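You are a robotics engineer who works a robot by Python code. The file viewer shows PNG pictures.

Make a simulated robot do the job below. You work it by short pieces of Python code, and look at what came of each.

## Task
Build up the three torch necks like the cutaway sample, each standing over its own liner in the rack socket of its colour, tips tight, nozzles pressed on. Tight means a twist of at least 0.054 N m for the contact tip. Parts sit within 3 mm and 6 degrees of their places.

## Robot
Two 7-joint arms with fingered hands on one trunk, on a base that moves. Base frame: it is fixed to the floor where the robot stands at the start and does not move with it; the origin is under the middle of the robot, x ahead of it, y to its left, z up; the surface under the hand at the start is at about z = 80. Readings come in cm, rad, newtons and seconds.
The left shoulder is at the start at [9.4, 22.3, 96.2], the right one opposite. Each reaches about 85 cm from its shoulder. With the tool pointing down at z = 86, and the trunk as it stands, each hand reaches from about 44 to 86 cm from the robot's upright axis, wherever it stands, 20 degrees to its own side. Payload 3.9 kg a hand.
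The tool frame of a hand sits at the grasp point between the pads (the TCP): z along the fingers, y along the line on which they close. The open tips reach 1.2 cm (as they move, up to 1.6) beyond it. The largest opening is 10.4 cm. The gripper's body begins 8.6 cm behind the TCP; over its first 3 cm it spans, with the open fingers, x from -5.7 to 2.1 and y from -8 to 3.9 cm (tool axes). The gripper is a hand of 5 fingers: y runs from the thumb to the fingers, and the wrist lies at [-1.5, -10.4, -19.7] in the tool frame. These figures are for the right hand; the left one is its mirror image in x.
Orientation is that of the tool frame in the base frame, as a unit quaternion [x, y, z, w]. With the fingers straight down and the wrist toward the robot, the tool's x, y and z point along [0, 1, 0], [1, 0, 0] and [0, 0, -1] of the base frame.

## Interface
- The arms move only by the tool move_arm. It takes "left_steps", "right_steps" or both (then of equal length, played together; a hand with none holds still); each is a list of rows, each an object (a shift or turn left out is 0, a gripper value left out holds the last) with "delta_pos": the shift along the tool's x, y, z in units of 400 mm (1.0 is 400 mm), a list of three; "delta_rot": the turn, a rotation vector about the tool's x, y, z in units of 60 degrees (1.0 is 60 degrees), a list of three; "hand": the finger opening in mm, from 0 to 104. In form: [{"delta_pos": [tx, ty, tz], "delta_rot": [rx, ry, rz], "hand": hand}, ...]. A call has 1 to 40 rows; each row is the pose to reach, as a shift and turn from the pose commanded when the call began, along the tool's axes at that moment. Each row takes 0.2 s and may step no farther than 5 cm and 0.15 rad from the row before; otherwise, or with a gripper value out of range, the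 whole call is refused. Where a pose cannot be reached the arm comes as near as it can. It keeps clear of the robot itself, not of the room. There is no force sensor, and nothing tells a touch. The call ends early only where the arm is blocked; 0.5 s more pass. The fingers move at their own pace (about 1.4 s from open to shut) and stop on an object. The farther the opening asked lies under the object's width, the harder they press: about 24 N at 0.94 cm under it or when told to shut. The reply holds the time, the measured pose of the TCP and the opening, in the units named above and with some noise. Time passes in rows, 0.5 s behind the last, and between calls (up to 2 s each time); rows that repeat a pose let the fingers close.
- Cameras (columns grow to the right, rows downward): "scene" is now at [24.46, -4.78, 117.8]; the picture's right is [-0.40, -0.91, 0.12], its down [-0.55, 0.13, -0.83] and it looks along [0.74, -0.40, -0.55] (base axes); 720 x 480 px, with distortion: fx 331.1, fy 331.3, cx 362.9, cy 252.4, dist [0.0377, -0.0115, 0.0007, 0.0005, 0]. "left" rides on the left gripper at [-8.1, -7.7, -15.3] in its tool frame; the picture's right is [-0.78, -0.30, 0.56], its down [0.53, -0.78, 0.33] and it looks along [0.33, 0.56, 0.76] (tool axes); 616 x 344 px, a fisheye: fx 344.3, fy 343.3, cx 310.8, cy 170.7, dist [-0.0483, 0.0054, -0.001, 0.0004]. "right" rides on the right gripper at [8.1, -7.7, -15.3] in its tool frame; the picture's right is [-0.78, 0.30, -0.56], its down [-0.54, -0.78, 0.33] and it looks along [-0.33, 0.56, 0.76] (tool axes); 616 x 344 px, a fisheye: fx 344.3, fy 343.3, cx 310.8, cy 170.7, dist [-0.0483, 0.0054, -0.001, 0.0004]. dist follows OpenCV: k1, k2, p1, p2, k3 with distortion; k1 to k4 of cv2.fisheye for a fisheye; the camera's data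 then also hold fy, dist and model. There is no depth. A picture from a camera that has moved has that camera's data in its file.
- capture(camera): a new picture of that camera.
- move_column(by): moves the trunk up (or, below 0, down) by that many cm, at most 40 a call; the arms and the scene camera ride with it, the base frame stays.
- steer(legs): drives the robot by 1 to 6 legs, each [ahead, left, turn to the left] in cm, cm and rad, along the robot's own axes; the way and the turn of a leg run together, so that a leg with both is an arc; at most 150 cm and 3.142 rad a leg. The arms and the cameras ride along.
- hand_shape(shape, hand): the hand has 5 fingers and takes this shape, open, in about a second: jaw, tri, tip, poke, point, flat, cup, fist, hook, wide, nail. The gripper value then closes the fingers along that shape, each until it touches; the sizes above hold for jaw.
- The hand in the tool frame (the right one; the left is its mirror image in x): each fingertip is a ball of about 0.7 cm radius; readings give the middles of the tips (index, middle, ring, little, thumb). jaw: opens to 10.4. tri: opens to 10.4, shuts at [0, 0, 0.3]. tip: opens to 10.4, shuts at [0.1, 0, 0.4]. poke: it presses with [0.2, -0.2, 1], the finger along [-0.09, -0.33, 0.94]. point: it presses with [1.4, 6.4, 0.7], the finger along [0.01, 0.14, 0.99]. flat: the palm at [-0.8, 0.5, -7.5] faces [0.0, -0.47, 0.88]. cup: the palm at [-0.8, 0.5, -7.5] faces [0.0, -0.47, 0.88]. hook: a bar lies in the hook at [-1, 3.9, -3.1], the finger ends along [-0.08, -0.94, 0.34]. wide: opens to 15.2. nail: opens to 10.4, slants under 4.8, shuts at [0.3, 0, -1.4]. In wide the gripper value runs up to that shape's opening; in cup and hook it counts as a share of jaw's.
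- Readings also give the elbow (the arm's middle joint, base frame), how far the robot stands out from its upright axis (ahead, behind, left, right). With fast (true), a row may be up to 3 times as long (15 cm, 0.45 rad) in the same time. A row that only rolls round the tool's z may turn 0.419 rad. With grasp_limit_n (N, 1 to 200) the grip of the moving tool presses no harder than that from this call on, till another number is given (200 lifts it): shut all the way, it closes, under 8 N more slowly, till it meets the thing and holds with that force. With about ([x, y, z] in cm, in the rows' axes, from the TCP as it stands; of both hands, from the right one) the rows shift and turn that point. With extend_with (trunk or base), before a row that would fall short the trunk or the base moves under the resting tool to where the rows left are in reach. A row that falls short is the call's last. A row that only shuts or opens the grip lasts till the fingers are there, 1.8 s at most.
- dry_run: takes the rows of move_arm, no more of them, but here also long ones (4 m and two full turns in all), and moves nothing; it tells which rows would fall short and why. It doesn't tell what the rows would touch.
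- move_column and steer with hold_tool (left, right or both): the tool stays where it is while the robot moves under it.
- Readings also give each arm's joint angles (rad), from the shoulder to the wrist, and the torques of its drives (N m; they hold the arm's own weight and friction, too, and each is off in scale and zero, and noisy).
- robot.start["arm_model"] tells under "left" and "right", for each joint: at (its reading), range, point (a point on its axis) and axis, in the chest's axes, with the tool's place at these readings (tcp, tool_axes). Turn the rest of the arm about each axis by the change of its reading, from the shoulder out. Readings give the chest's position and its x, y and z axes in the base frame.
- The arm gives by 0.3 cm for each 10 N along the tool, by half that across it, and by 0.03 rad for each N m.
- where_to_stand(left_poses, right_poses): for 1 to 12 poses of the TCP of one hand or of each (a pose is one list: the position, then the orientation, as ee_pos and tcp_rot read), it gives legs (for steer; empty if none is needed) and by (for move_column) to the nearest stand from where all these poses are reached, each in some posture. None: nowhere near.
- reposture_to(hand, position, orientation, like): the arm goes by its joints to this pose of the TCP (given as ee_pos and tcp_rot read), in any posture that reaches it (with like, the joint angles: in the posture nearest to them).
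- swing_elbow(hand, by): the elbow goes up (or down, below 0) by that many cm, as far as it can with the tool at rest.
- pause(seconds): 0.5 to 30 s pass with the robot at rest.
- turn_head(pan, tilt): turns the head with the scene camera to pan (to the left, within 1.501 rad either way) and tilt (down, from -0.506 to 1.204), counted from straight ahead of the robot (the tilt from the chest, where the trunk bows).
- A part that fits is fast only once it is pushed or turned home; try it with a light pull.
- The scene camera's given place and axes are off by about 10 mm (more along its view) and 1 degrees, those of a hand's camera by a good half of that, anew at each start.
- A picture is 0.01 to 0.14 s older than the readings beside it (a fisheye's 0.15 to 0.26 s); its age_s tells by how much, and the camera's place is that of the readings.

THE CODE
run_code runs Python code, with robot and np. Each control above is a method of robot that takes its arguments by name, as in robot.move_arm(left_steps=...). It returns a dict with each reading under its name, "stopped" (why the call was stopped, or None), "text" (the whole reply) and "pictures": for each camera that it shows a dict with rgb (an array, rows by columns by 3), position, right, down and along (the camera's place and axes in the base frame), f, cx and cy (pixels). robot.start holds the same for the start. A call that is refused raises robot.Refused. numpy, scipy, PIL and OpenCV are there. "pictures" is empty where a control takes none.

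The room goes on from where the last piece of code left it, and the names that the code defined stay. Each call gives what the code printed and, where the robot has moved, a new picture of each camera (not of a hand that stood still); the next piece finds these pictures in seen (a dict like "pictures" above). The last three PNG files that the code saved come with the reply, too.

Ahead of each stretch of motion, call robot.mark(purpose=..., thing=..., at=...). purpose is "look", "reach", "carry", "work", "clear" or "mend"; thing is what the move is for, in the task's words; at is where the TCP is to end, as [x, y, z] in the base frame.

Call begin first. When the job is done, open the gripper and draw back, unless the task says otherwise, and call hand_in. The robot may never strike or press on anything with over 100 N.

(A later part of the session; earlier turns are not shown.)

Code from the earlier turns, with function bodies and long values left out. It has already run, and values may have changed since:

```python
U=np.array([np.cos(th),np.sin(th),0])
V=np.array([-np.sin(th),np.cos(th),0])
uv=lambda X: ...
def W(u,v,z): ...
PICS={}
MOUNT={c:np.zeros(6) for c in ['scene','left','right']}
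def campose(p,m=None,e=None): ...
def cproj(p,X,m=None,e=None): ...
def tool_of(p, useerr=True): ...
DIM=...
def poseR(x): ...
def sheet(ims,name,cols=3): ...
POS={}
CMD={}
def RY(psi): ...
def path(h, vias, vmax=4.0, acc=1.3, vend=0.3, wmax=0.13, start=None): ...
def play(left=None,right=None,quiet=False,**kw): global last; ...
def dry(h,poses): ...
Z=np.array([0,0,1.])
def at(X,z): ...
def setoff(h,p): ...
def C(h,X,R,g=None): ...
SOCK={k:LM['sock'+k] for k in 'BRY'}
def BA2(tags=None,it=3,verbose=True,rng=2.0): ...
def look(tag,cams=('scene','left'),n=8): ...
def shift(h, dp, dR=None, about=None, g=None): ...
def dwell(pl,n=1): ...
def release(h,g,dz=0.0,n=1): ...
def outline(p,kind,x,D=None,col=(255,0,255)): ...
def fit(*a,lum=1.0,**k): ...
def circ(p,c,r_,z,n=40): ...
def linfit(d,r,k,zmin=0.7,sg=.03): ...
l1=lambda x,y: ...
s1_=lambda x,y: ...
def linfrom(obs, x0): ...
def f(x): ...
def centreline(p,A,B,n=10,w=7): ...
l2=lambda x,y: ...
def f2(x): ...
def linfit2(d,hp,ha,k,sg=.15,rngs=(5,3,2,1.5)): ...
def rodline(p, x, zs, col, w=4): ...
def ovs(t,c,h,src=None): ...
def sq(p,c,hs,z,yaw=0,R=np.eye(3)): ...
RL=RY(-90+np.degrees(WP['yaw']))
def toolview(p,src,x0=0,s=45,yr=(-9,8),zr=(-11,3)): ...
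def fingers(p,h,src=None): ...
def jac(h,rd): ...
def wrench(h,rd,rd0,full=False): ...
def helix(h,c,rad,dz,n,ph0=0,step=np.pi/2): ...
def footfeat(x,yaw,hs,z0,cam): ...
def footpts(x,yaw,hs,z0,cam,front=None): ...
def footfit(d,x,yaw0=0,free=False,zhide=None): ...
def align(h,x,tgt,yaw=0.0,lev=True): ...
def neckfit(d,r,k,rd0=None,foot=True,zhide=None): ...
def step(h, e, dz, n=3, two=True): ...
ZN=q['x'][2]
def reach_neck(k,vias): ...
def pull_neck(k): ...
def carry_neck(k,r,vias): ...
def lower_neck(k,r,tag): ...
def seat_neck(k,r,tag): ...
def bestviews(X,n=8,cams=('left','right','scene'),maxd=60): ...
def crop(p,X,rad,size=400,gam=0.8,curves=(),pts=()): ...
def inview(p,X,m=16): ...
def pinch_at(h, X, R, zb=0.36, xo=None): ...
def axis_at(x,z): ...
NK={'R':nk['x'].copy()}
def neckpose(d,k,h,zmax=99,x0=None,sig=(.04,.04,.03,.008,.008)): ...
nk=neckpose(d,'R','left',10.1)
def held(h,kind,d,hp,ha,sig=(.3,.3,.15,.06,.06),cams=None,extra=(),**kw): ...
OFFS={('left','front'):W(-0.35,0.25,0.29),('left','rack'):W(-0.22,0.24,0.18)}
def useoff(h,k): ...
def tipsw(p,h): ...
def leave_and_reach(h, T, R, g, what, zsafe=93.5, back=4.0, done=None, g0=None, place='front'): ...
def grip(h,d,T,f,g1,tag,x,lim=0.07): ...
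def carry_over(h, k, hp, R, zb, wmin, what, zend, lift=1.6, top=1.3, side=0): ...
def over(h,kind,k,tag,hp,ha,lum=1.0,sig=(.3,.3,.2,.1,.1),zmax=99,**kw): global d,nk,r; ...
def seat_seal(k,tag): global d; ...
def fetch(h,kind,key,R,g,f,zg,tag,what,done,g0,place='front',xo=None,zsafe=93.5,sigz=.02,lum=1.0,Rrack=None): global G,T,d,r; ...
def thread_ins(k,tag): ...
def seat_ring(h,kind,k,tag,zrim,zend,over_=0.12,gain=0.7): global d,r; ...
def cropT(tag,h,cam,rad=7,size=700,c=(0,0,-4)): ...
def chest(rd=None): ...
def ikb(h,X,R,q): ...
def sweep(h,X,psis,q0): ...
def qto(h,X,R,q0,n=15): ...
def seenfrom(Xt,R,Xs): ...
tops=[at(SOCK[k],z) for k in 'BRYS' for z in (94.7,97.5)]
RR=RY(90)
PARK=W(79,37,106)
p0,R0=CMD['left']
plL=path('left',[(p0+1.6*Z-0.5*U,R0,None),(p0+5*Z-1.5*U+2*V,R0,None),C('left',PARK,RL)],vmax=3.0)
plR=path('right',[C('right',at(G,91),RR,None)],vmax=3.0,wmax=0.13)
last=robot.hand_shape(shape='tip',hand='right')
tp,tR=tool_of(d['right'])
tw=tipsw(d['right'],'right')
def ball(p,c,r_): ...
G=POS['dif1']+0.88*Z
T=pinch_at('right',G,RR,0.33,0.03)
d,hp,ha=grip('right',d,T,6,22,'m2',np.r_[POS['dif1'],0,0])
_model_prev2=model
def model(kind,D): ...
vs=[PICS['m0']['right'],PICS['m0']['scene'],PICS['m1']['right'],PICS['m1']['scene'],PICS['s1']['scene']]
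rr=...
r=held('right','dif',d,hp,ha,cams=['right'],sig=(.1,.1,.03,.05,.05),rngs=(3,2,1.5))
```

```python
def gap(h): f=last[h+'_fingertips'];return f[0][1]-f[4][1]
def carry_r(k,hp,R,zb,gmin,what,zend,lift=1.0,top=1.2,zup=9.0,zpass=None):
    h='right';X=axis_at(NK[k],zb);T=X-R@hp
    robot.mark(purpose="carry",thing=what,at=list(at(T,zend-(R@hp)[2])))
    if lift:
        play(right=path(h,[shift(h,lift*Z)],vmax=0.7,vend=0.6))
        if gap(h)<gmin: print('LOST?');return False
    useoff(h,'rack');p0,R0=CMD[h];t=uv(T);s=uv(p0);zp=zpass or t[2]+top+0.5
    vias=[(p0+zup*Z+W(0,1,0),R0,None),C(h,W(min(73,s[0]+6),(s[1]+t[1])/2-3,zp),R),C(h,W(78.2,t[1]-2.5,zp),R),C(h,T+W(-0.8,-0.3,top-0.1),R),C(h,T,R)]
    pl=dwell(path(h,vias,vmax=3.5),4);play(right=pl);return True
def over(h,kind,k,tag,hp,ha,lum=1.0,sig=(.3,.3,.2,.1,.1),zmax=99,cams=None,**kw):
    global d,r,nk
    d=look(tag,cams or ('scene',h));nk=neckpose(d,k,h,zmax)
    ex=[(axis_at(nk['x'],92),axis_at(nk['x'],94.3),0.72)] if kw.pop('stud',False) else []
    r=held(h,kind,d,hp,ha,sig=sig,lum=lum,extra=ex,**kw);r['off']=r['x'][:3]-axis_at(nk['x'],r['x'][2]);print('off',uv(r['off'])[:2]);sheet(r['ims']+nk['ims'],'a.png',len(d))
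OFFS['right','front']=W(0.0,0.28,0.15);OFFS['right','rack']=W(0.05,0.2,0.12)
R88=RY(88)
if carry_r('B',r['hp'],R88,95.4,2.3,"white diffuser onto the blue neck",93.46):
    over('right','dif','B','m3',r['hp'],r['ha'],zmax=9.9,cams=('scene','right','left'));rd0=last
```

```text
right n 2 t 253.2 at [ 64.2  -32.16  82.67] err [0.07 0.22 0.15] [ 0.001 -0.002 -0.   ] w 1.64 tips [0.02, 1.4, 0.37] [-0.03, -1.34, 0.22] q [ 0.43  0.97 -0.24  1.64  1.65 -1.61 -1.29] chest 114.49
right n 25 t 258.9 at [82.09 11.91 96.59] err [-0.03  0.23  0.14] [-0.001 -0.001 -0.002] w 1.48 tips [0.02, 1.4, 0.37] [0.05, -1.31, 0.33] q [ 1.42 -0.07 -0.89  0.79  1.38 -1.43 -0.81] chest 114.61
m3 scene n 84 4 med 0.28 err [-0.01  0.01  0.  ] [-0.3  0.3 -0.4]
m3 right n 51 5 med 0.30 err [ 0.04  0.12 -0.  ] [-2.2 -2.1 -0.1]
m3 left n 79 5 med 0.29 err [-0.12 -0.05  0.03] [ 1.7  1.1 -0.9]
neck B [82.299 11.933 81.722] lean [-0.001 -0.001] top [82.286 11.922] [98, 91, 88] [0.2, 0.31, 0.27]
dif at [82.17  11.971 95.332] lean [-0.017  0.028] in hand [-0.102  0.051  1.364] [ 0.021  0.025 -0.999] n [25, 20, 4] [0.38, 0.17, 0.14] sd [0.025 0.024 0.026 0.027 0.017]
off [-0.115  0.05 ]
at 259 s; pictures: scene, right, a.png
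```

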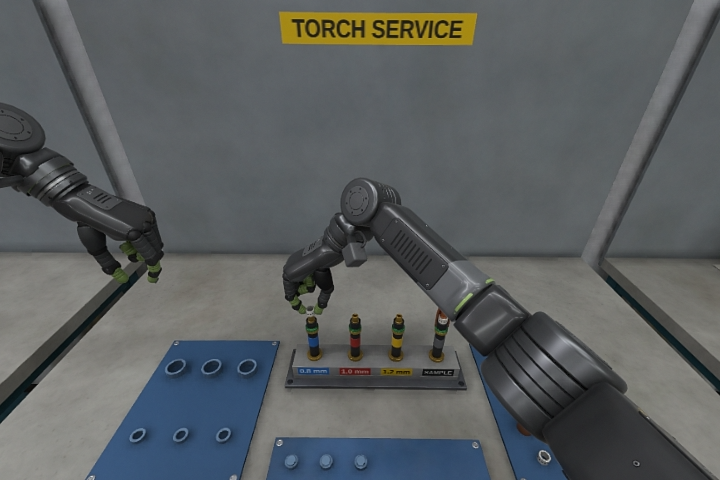

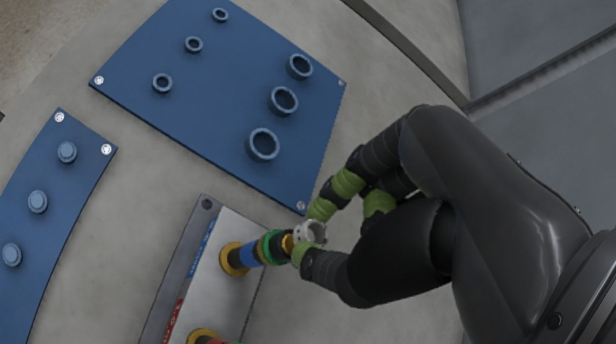

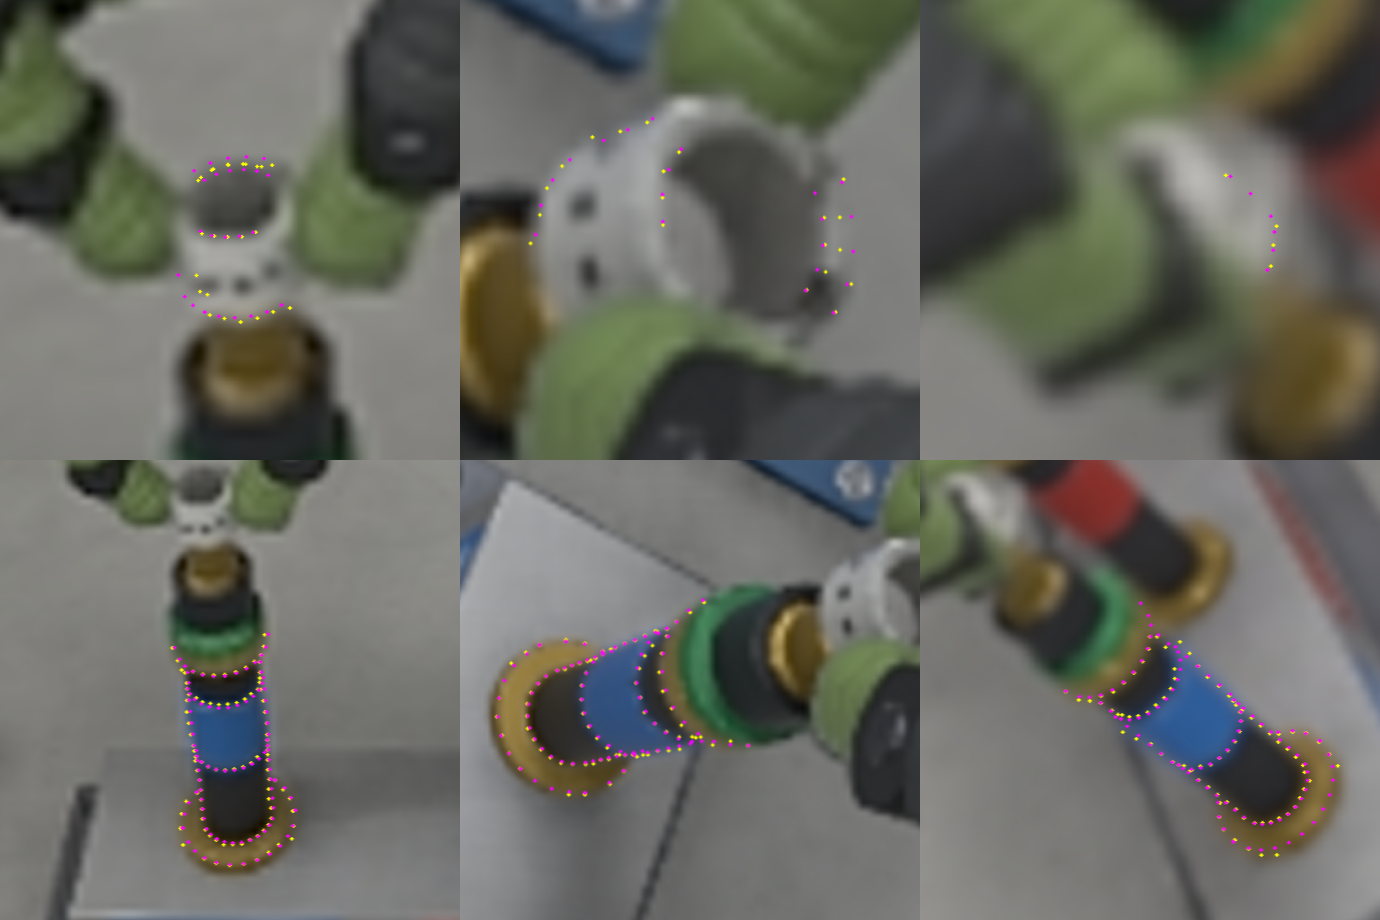

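```python
import time;t0=time.time()
S0={k:v.copy() for k,v in SOCK.items()};M0={k:v.copy() for k,v in MOUNT.items()}
BA2(['s0','s1','s2','s3','a3','a5','b2','b14','c1','c7','d1','d9','e3','f6c','g2','h3','i3','j1','k1','l3','m0','m1','m2','m3'],verbose=10)
print(time.time()-t0,[uv(SOCK[k]-S0[k]) for k in SOCK],[(k,(MOUNT[k]-M0[k]).round(4)) for k in M0])
```

```text
m0 scene 104 med 0.28 [ 0.01 -0.01  0.  ] [-0.   0.3 -0.4]
m0 left 79 med 0.31 [-0.01 -0.01  0.07] [ 0.6  0.1 -0.2]
m0 right 75 med 0.30 [ 0.02 -0.06 -0.05] [ 0.3 -0.2 -1.6]
m1 scene 106 med 0.28 [ 0.01 -0.01  0.  ] [-0.1  0.3 -0.3]
m1 right 63 med 0.27 [-0.04 -0.05  0.06] [ 0.6 -1.1 -1.2]
m2 scene 106 med 0.27 [ 0.01 -0.01  0.  ] [-0.   0.3 -0.3]
m2 right 65 med 0.31 [-0.01  0.   -0.05] [-0.7  0.4 -1.1]
m3 scene 84 med 0.27 [-0. -0.  0.] [-0.4  0.1 -0.1]
m3 right 50 med 0.29 [ 0.1   0.1  -0.06] [-0.8 -2.2  0.9]
m3 left 79 med 0.29 [-0.05 -0.02 -0.01] [ 1.   0.5 -0.2]
scene [-0.094 -0.258  0.385] [-0.358  0.261 -0.225] sd [0.031 0.025 0.03 ]
left [ 0.061 -0.078  1.241] [-0.02 -0.02 -0.04] sd [0.017 0.019 0.029]
right [-0.45  -0.115  0.145] [-0.553  0.615  0.097] sd [0.027 0.03  0.039]
{'yaw': -0.001, 'ztab': 80.013, 'ztr': 80.45, 'LTu0': 61.324, 'LTu1': 89.347, 'LTv0': 21.053, 'LTv1': 44.079, 'MTu0': 60.316, 'MTu1': 68.318, 'MTv0': -16.975, 'MTv1': 17.05, 'RTu0': 61.311, 'RTu1': 89.322, 'RTv0': -43.992, 'RTv1': -20.965, 'su': 82.316, 'sv': 4.05, 'pitch': 8.002, 'hs': 1.025, 'zt': 84.109, 'Pu0': 77.806, 'Pu1': 86.801, 'Pv0': -17.466, 'Pv1': 17.565, 'zp': 80.649, 'lu': 79.5, 'lw': 3.0, 'lz0': 81.929, 'lz1': 83.963, 'lv': 0.002} [80.525  0.024 -0.05   0.   ]
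51.53446340560913 [array([ 0.013, -0.017,  0.005]), array([ 0.   , -0.009,  0.005]), array([-0.013, -0.001,  0.005]), array([-0.026,  0.008,  0.005])] [('scene', array([-0.091, -0.057,  0.069, -0.001,  0.002,  0.001])), ('left', array([-0.031,  0.005,  0.018,  0.002,  0.002,  0.002])), ('right', array([-0.026, -0.107, -0.006, -0.004,  0.001,  0.   ]))]
at 259 s; pictures: none, as the robot has not moved
```

```python
_model_prev3=model
def model(kind,D):
    g=type('D',(),D)
    if kind=='neck' and D.get('stage',0)>=1:
        prof,sil,cir=_model_prev3(kind,D);st=D['stage']
        top=[(g.r1,g.z2+.02),(g.r1,g.z1),(0,g.z1)] if st==1 else [(0.81,g.z2+.02),(0.81,g.z1-.2),(0.87,g.z1-.2),(0.87,g.z1-.05),(g.r1,g.z1-.05),(g.r1,g.z1),(0,g.z1)]
        prof=np.array([tuple(a) for a in prof[:9]]+[(1.2,g.zc1+.15),(1.15,g.z3),(0.955,g.z3+.01),(0.955,g.z2+.02)]+top)
        sil=[s for s in sil if s[1]<g.zc1]+[(0.955,g.z3+.3,0.955,g.z2-.15,4)]+([(g.r1,g.z2+.25,g.r1,g.z1-.15,7)] if st==1 else [])
        cir=[c for c in cir if c[1]<g.zc1-.1]+([(g.r1-.04,g.z1,'f')] if st==1 else [])
        return prof,sil,cir
    if kind=='dif':
        prof=np.array([(g.ri,0),(g.ro,0),(g.ro,g.zl),(g.rl,g.zl),(g.rl,g.h),(g.ri,g.h)])
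        return prof,[(g.ro,0.15,g.ro,g.zl-0.3,3)],[(g.rl-.02,g.h-.01,'f'),(g.ro,0,'n'),(g.ri-.002,g.h+.002,'a'),(g.ri+.02,-0.002,'f')]
    return _model_prev3(kind,D)
STAGE={'B':1,'R':1,'Y':1}
def neckpose(d,k,h,zmax=99,x0=None,sig=(.04,.04,.03,.01,.01),extra=()):
    x0=NK.get(k,np.r_[at(SOCK[k],ZN),0,0]) if x0 is None else x0
    vs=[d[c] for c in d];nk=fit('neck',vs,x0,sig=sig,occ=[fingers(d[h],h)+list(extra)]*len(vs),zmax=zmax,rngs=(2.5,2,1.5,1.2),D=dict(DIM['neck'],stage=STAGE[k]))
    print('neck',k,uv(nk['x'][:3]),'lean',uv(poseR(nk['x'])[:,2])[:2],'top',uv(axis_at(nk['x'],94.7))[:2],nk['n'],nk['med']);return nk
def body(x,z0,z1,r_,n=3):
    # a held part as an occluder (segdist reaches 1 cm past the point)
    a=poseR(x)[:,2];return [(x[:3]+z0*a,x[:3]+z1*a,r_)]
dd={c:d[c] for c in('scene','right')}
r=held('right','dif',dd,r['hp'],r['ha'],sig=(.2,.2,.15,.04,.04),rngs=(3,2,1.5),minst=2.5)
nk=neckpose(dd,'B','right',extra=body(r['x'],0.5,0.7,0.97))
print('off',uv(r['x'][:3]-axis_at(nk['x'],r['x'][2])))
X=axis_at(nk['x'],95.1)
def both(p,parts,X,rad=2.0,size=700,gam=1.0): return crop(p,X,rad,size,gam=gam,pts=[outline(p,k_,x_,D_,col) for k_,x_,D_,col in parts])
sheet([both(dd[c],[('dif',r['x'],None,(255,0,255)),('neck',nk['x'],dict(DIM['neck'],stage=1),(0,255,255))],X) for c in dd],'a.png',2)
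```

```text
dif at [82.145 11.97  95.389] lean [-0.029  0.032] in hand [-0.038  0.038  1.252] [ 0.034  0.029 -0.999] n [29, 24] [0.29, 0.15] sd [0.024 0.012 0.032 0.014 0.009]
neck B [82.293 11.938 81.734] lean [ 0.001 -0.001] top [82.304 11.92 ] [120, 101] [0.2, 0.29]
off [-0.16   0.051  0.   ]
at 259 s; pictures: a.png
```

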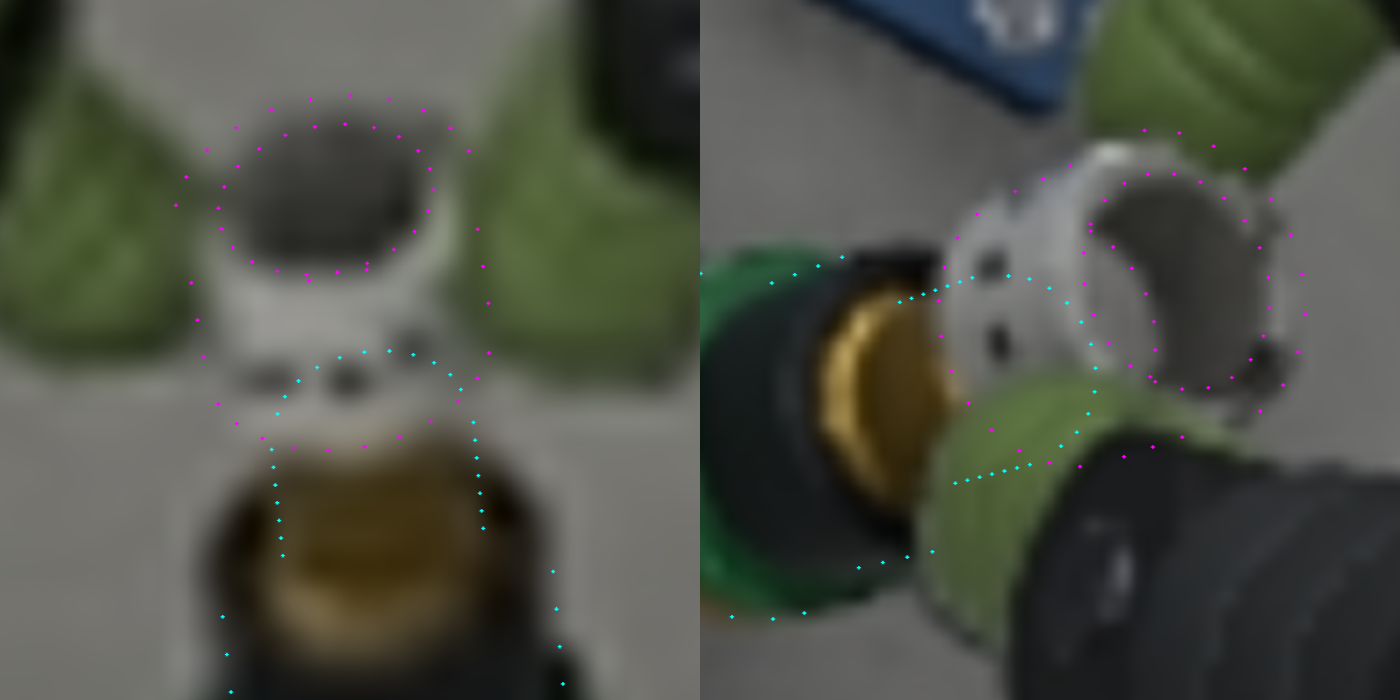

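```python
def over_dif(k,tag,hp,ha,sig=(.15,.15,.1,.03,.03),fresh=True):
    global d,r,nk
    d=look(tag,('scene','right')) if fresh else PICS[tag]
    r=held('right','dif',d,hp,ha,sig=sig,rngs=(3,2,1.5),minst=2.5)
    nk=neckpose(d,k,'right',extra=body(r['x'],0.5,0.7,0.97))
    r['off']=r['x'][:3]-axis_at(nk['x'],r['x'][2]);print('off',uv(r['off'])[:2],'F',wrench('right',last,rd0))
    X=axis_at(nk['x'],94.7)
    sheet([both(d[c],[('dif',r['x'],None,(255,0,255)),('neck',nk['x'],dict(DIM['neck'],stage=1),(0,255,255))],X) for c in d],'a.png',2)
NK['B']=nk['x'].copy()
step('right',W(0.15,-0.035,0),r['x'][2]-94.97)
over_dif('B','m4',r['hp'],r['ha'])
```

```text
right n 5 t 260.0 at [82.25 11.86 96.12] err [-0.02  0.22  0.09] [ 0.001 -0.001 -0.002] w 1.48 tips [0.02, 1.4, 0.37] [0.05, -1.31, 0.33] q [ 1.45 -0.05 -0.99  0.77  1.48 -1.38 -0.82] chest 114.63
m4 scene n 88 5 med 0.25 err [-0.01  0.    0.01] [-0.4 -0.  -0.3]
m4 right n 51 5 med 0.32 err [ 0.02  0.17 -0.08] [-1.3 -1.7  0.6]
dif at [82.284 11.876 94.997] lean [-0.031  0.031] in hand [-0.035  0.053  1.247] [ 0.035  0.027 -0.999] n [29, 26] [0.28, 0.13] sd [0.023 0.012 0.031 0.014 0.008]
neck B [82.317 11.94  81.728] lean [-0.001 -0.   ] top [82.303 11.94 ] [120, 104] [0.19, 0.25]
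off [-0.018 -0.064] F [ 0.352 -0.456  0.525]
at 260 s; pictures: scene, right, a.png
```

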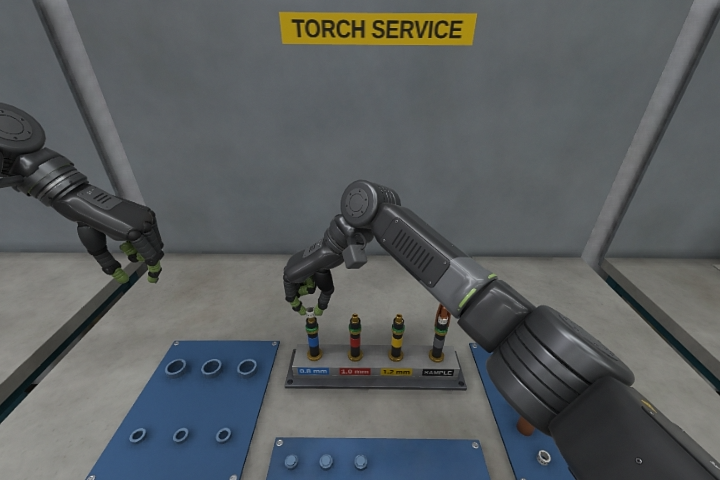

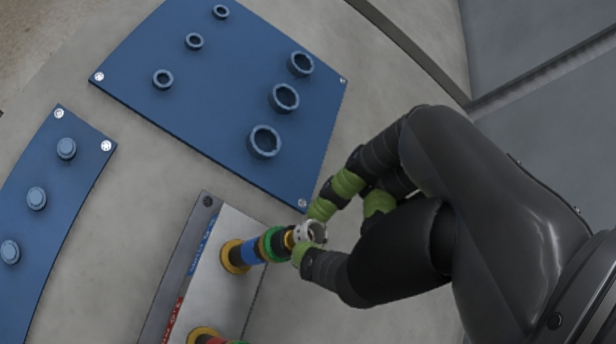

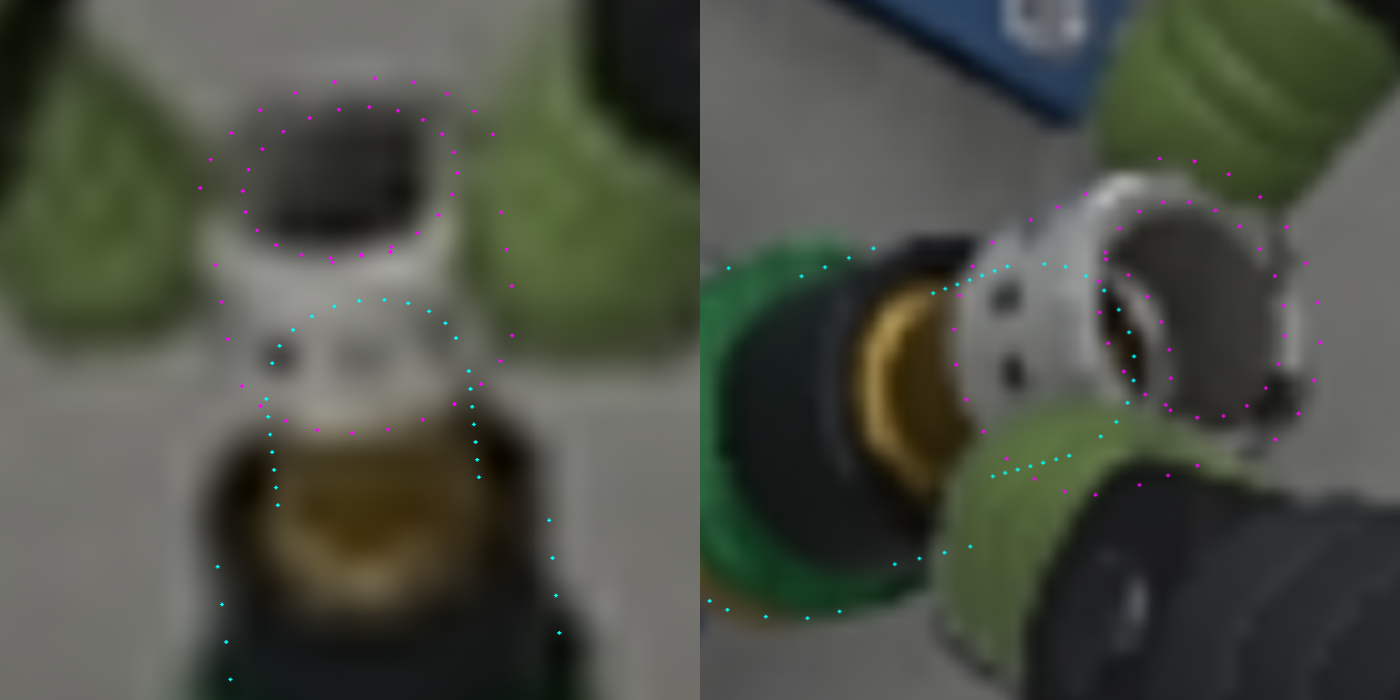

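```python
def enter_dif(k,tag,e,home=True):
    global d,r
    h='right';z=r['x'][2];zrim=94.7;hp0=r['hp'].copy();ha0=r['ha'].copy()
    play(right=dwell([shift(h,e-0.4*(z-zrim)*Z),shift(h,e-(z-zrim+0.02)*Z),shift(h,e-(z-zrim+0.2)*Z),shift(h,e-(z-zrim+0.4)*Z)],2))
    over_dif(k,tag+'a',hp0,ha0,sig=(.1,.1,.15,.03,.03));F=wrench(h,last,rd0)
    if home and r['x'][2]<zrim-0.2 and F[2]>-2.2:
        play(right=dwell(path(h,[shift(h,(93.47-0.08-r['x'][2])*Z)],vmax=0.5,vend=0.15,acc=0.6),2))
        over_dif(k,tag+'b',hp0,ha0,sig=(.1,.1,.12,.02,.02))
enter_dif('B','m5',W(0.02,0.035,0))
```

```text
right n 6 t 261.3 at [82.35 11.94 95.42] err [0.06 0.26 0.09] [-0.002  0.001 -0.004] w 1.48 tips [0.02, 1.4, 0.37] [0.05, -1.31, 0.33] q [ 1.48 -0.04 -1.09  0.76  1.57 -1.33 -0.83] chest 114.62
m5a scene n 89 5 med 0.24 err [-0.01  0.    0.  ] [-0.4 -0.1 -0.4]
m5a right n 48 5 med 0.28 err [ 0.09  0.05 -0.02] [-0.5 -2.5 -0.5]
dif at [82.342 11.976 94.236] lean [0.015 0.014] in hand [-0.028  0.072  1.348] [-0.013  0.011 -1.   ] n [26, 25] [0.2, 0.19] sd [0.027 0.016 0.033 0.017 0.012]
neck B [82.32  11.945 81.694] lean [0.003 0.001] top [82.362 11.953] [109, 101] [0.2, 0.21]
off [-0.018  0.023] F [ 0.422 -0.202  0.596]
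right n 5 t 262.4 at [82.27 11.94 94.89] err [-0.02  0.27  0.4 ] [ 0.004 -0.004 -0.002] w 1.49 tips [0.02, 1.4, 0.37] [0.05, -1.31, 0.33] q [ 1.5  -0.02 -1.19  0.78  1.67 -1.28 -0.83] chest 114.41
m5b scene n 89 5 med 0.27 err [ 0.   -0.    0.02] [-0.2  0.3 -0.4]
m5b right n 48 4 med 0.28 err [0.02 0.07 0.01] [-1.1 -0.2 -1.4]
dif at [82.288 11.992 93.64 ] lean [-0.008  0.031] in hand [-0.035  0.031  1.27 ] [ 0.01   0.029 -1.   ] n [29, 24] [0.3, 0.26] sd [0.026 0.012 0.033 0.013 0.01 ]
neck B [82.324 11.94  81.733] lean [-0.004  0.002] top [82.278 11.968] [104, 99] [0.2, 0.27]
off [0.007 0.026] F [ 0.314 -0.496 -2.605]
at 262 s; pictures: scene, right, a.png
```

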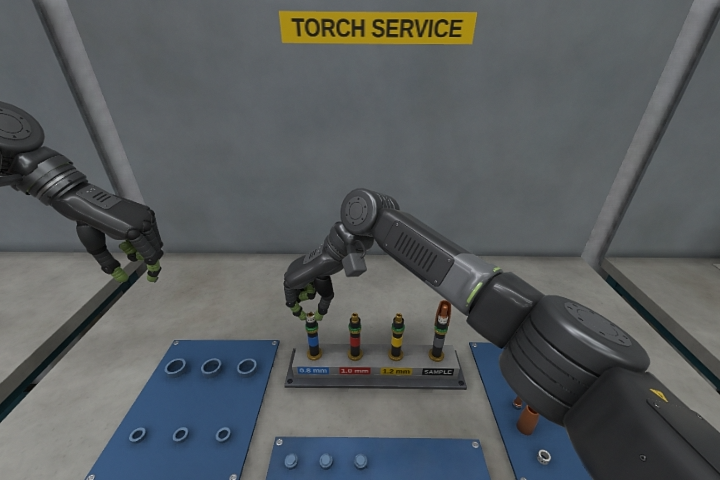

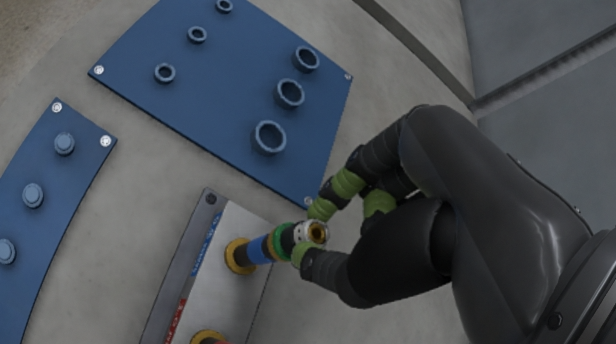

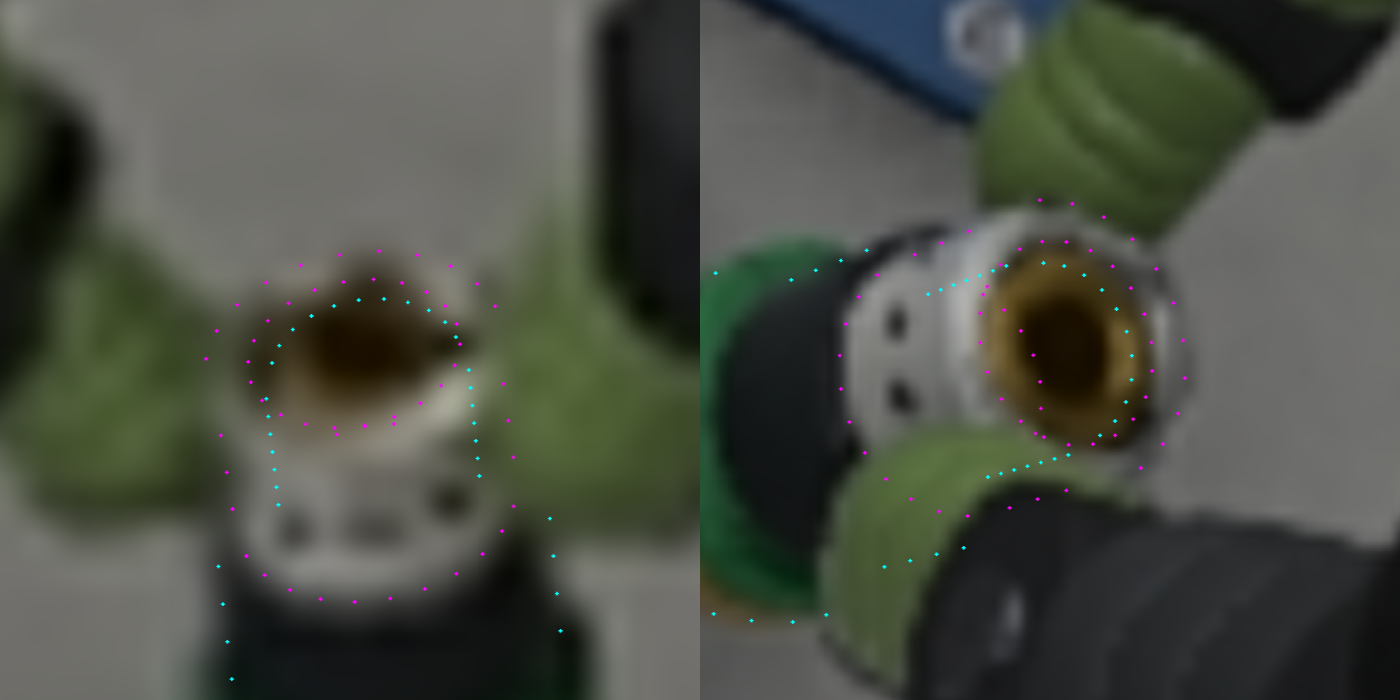

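```python
def to_tray(T,R,g,what,done,g0,rise=1.5,zh=89.0,vmax=3.5):
    h='right';p0,R0=CMD[h]
    if done:
        robot.mark(purpose="clear",thing=done,at=list(p0-4*U+rise*Z));play(right=release(h,g0),quiet=True)
    robot.mark(purpose="reach",thing=what,at=list(T));useoff(h,'front');s=uv(p0);t=uv(T);z1=s[2]+rise
    um=min(73.5,t[0]+3);vias=[(at(p0,z1-0.3)-0.8*U,R0,None),(W(77.5,s[1]-1.0,z1+0.3),R0,None)]
    if s[1]>0: vias.append(C(h,W(73.5,s[1]-9,max(z1,97.5)),R,g))
    vias+=[C(h,W(um,-17,max(z1-1.5,96)),R,g),C(h,at(T,zh),R,g),C(h,T+2*Z,R,g),C(h,T,R,g)]
    pl=dwell(path(h,vias,vmax=vmax,vend=0.2),3);return play(right=pl)
STAGE['B']=2;NK['B']=nk['x'].copy()
G=POS['tip0']+2.35*Z;T=pinch_at('right',G,RR,0.33,0.04)
to_tray(T,RR,22,"contact tip for the blue neck","white diffuser on the blue neck",28)
d=look('n1',('scene','right','left'));setoff('right',d['right']);tp,tR=tool_of(d['right'])
dd={c:d[c] for c in('right','scene')}
rr=fit('tip',list(dd.values()),np.r_[POS['tip0'],0,0],sig=(.2,.2,.03,.02,.02),occ=[fingers(d['right'],'right')]*2);print(uv(rr['x'][:3]),rr['x'][3:],rr['n'],rr['med'])
print('tcp err',uv(tp-T),[uv(a) for a in tipsw(d['right'],'right')])
sheet([crop(d[c],G,3.5,460) for c in dd]+rr['ims'],'a.png',2)
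sheet([crop(d[c],at(SOCK[k],93.5),3,400) for c in('scene','left') for k in 'BS'],'b.png',4)
```

```text
right n 22 t 269.1 at [ 74.31 -25.56  83.3 ] err [-0.06  0.32  0.29] [-0.002  0.001  0.   ] w 1.94 tips [0.02, 1.76, 0.36] [0.02, -1.96, 0.36] q [ 1.1   0.9  -1.06  1.32  1.86 -1.36 -1.3 ] chest 114.64
n1 scene n 98 5 med 0.25 err [-0.02 -0.02 -0.01] [-0.3 -0.3 -0.3]
n1 right n 42 3 med 0.27 err [-0.08 -0.11  0.  ] [ 0.4 -0.1 -1.6]
n1 left n 77 5 med 0.29 err [0.08 0.04 0.13] [ 0.2 -1.6 -0.9]
off [-0.157  0.18   0.222] [ 0.001  0.001 -0.002]
[ 74.359 -25.527  80.509] [ 0.007 -0.036] [41, 41] [0.11, 0.11]
tcp err [-0.157 -0.1    0.072] [array([ 74.193, -23.936,  82.868]), array([ 74.197, -27.656,  82.876])]
at 269 s; pictures: scene, right, a.png, b.png
```

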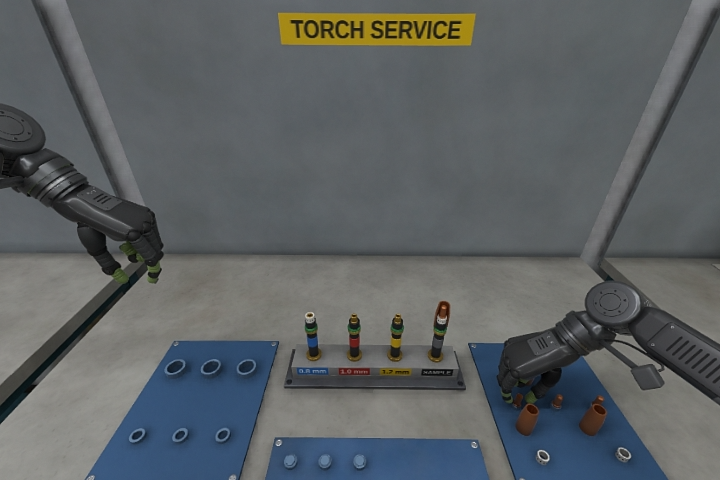

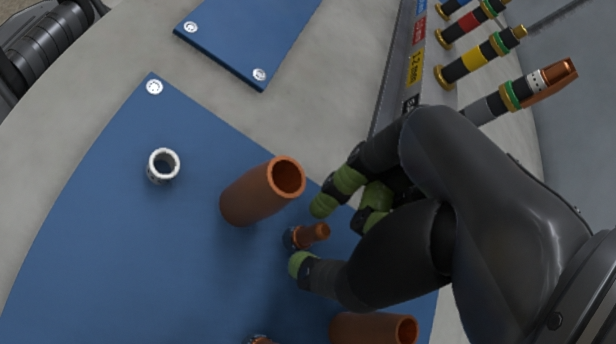

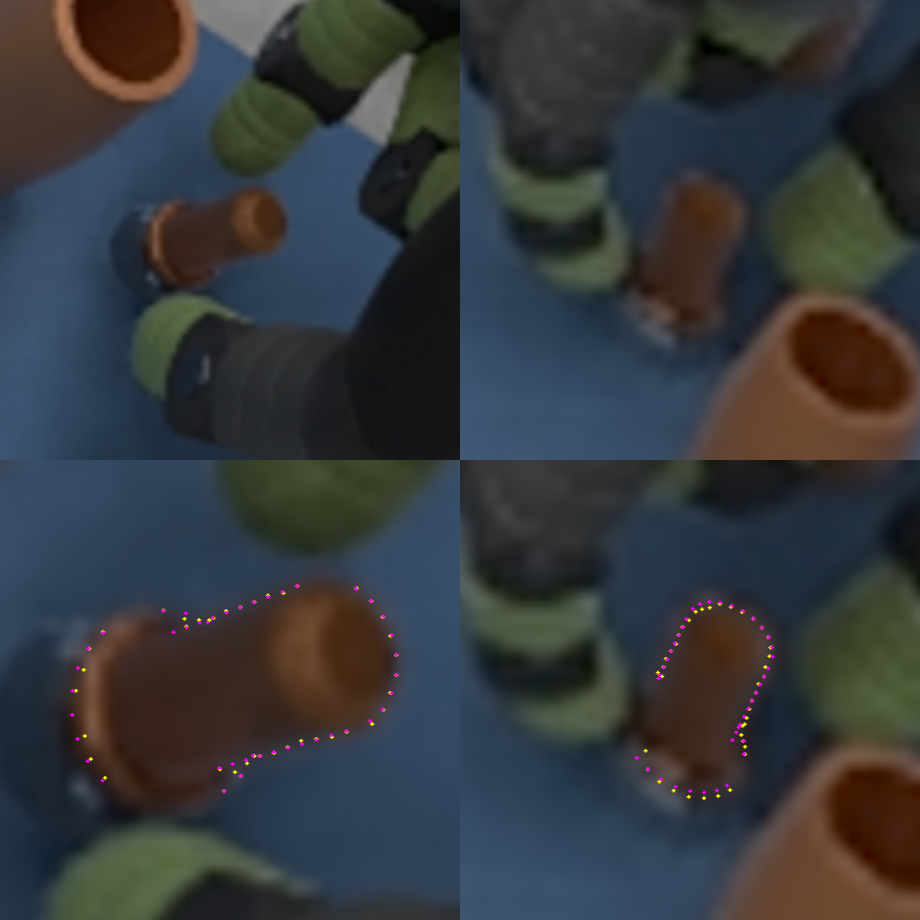

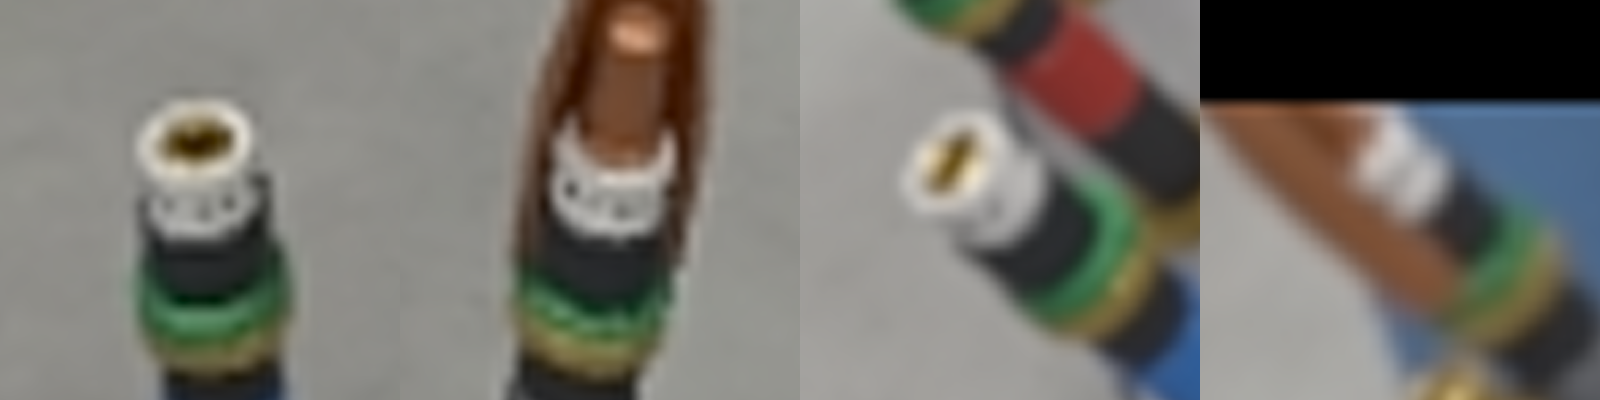

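```python
POS['tip0']=W(74.31,-25.58,80.48);G=POS['tip0']+2.35*Z;T=pinch_at('right',G,RR,0.33,0.02)
d,hp,ha=grip('right',d,T,10,16,'n2',np.r_[POS['tip0'],0,0])
r=held('right','tip',d,hp,ha,sig=(.1,.1,.03,.05,.05),rngs=(3,2,1.5));ims=r['ims'];rd0=last
robot.mark(purpose="carry",thing="contact tip into the blue neck",at=list(at(SOCK['B'],96.6)))
play(right=path('right',[shift('right',2.2*Z)],vmax=0.7,vend=0.6));print(wrench('right',last,rd0))
d=look('n3',('scene','right'));r=held('right','tip',d,r['hp'],r['ha'],sig=(.1,.1,.2,.05,.05),rngs=(3,2,1.5))
sheet(ims+[crop(d[c],r['x'][:3]+1.3*Z,2.2,460) for c in d],'a.png',2)
```

```text
right n 2 t 270.8 at [ 74.13 -25.52  83.18] err [-0.36  0.24  0.24] [-0.002  0.001  0.   ] w 0.61 tips [0.05, 1.02, 0.41] [0.07, -1.05, 0.31] q [ 1.1   0.89 -1.07  1.32  1.85 -1.36 -1.29] chest 114.64
n2 scene n 98 5 med 0.21 err [-0.01 -0.01 -0.02] [-0.3 -0.3 -0.4]
n2 right n 42 3 med 0.29 err [-0.02  0.11 -0.07] [ 0.4 -0.1  0.2]
in hand [-0.001 -0.08   2.608] [ 0.006 -0.001 -1.   ] [0.05, 1.02, 0.41] [0.07, -1.05, 0.31]
tip at [ 74.371 -25.504  80.486] lean [-0.008  0.036] in hand [-0.062 -0.004  2.602] [ 0.013  0.035 -0.999] n [13, 12] [0.14, 0.2] sd [0.027 0.025 0.024 0.011 0.011]
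right n 4 t 272.0 at [ 74.51 -25.51  85.48] err [0.02 0.25 0.34] [-0.001 -0.001  0.   ] w 0.61 tips [0.05, 1.02, 0.41] [0.07, -1.05, 0.31] q [ 1.13  0.9  -1.05  1.34  1.86 -1.39 -1.26] chest 114.64
[-0.029 -0.221  0.274]
n3 scene n 100 5 med 0.25 err [-0.01 -0.01 -0.01] [-0.3 -0.2 -0.4]
n3 right n 52 3 med 0.26 err [ 0.09  0.03 -0.18] [-0.2 -0.8 -0.2]
tip at [ 74.597 -25.546  82.473] lean [-0.02   0.034] in hand [-0.156  0.033  2.639] [ 0.023  0.032 -0.999] n [14, 12] [0.17, 0.16] sd [0.03  0.026 0.034 0.011 0.011]
at 272 s; pictures: scene, right, a.png
```

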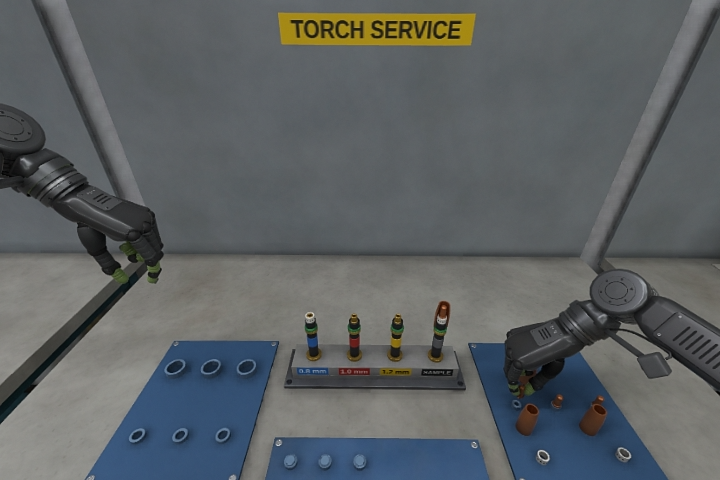

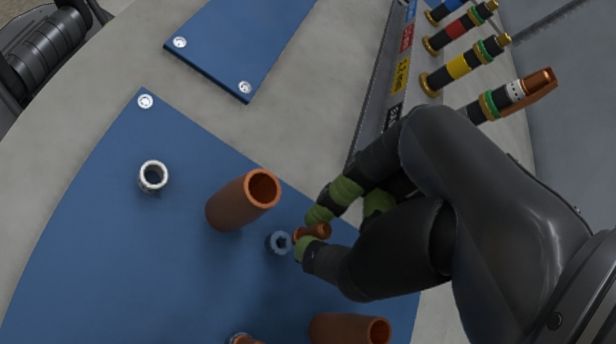

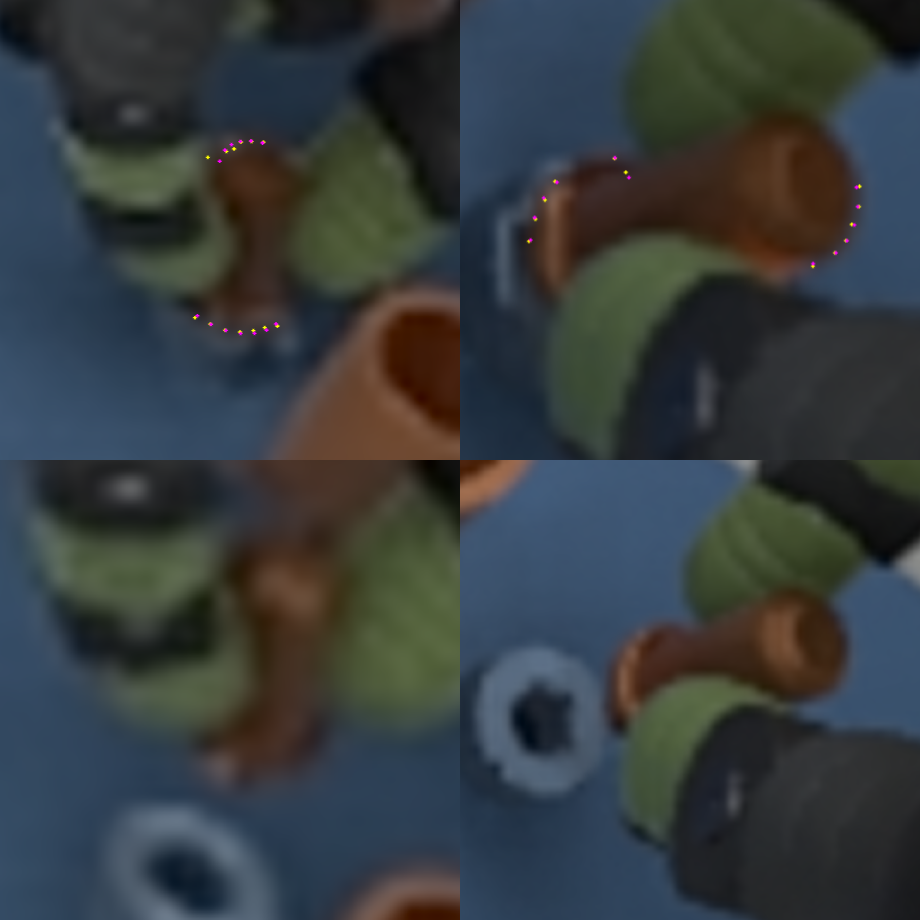

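```python
OFFS['right','rack']=W(0.0,0.22,0.14)
carry_r('B',np.array([-0.11,0.02,2.62]),R88,95.0,1.5,"contact tip into the blue neck",93.75,lift=0,zup=6.5)
d=look('n4',('scene','right','left'));rd0=last
r=held('right','tip',{c:d[c] for c in('scene','right')},r['hp'],r['ha'],sig=(.15,.15,.15,.05,.05),rngs=(3,2,1.5))
nk=neckpose(d,'B','right',extra=body(r['x'],1.2,2.9,0.7));r['off']=r['x'][:3]-axis_at(nk['x'],r['x'][2]);print('off',uv(r['off']))
X=axis_at(nk['x'],96)
sheet([crop(d[c],X,2.4,600,gam=0.9) for c in d]+[both(d[c],[('tip',r['x'],None,(255,0,255)),('neck',nk['x'],dict(DIM['neck'],stage=2),(0,255,255))],X,2.4,600,0.9) for c in d],'a.png',3)
```

```text
right n 22 t 277.1 at [82.08 11.94 97.64] err [-0.08  0.21  0.16] [ 0.006 -0.003 -0.001] w 0.57 tips [0.16, 0.92, 0.38] [0.07, -1.05, 0.31] q [ 1.54 -0.01 -1.18  0.79  1.67 -1.31 -0.8 ] chest 114.45
n4 scene n 90 5 med 0.27 err [-0.01  0.01  0.01] [-0.5  0.3 -0.2]
n4 right n 50 5 med 0.26 err [-0.    0.12 -0.09] [ 0.4 -0.7  0.3]
n4 left n 79 5 med 0.29 err [-0.12 -0.02  0.05] [ 0.7  2.1 -0.8]
tip at [82.309 12.043 95.07 ] lean [-0.032  0.008] in hand [-0.129 -0.023  2.541] [ 0.028  0.01  -1.   ] n [16, 10] [0.11, 0.1] sd [0.045 0.047 0.043 0.017 0.018]
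neck B [82.322 11.958 81.721] lean [-0.001 -0.001] top [82.312 11.942] [108, 105, 98] [0.2, 0.31, 0.29]
off [-0.002  0.101  0.   ]
at 277 s; pictures: scene, right, a.png
```

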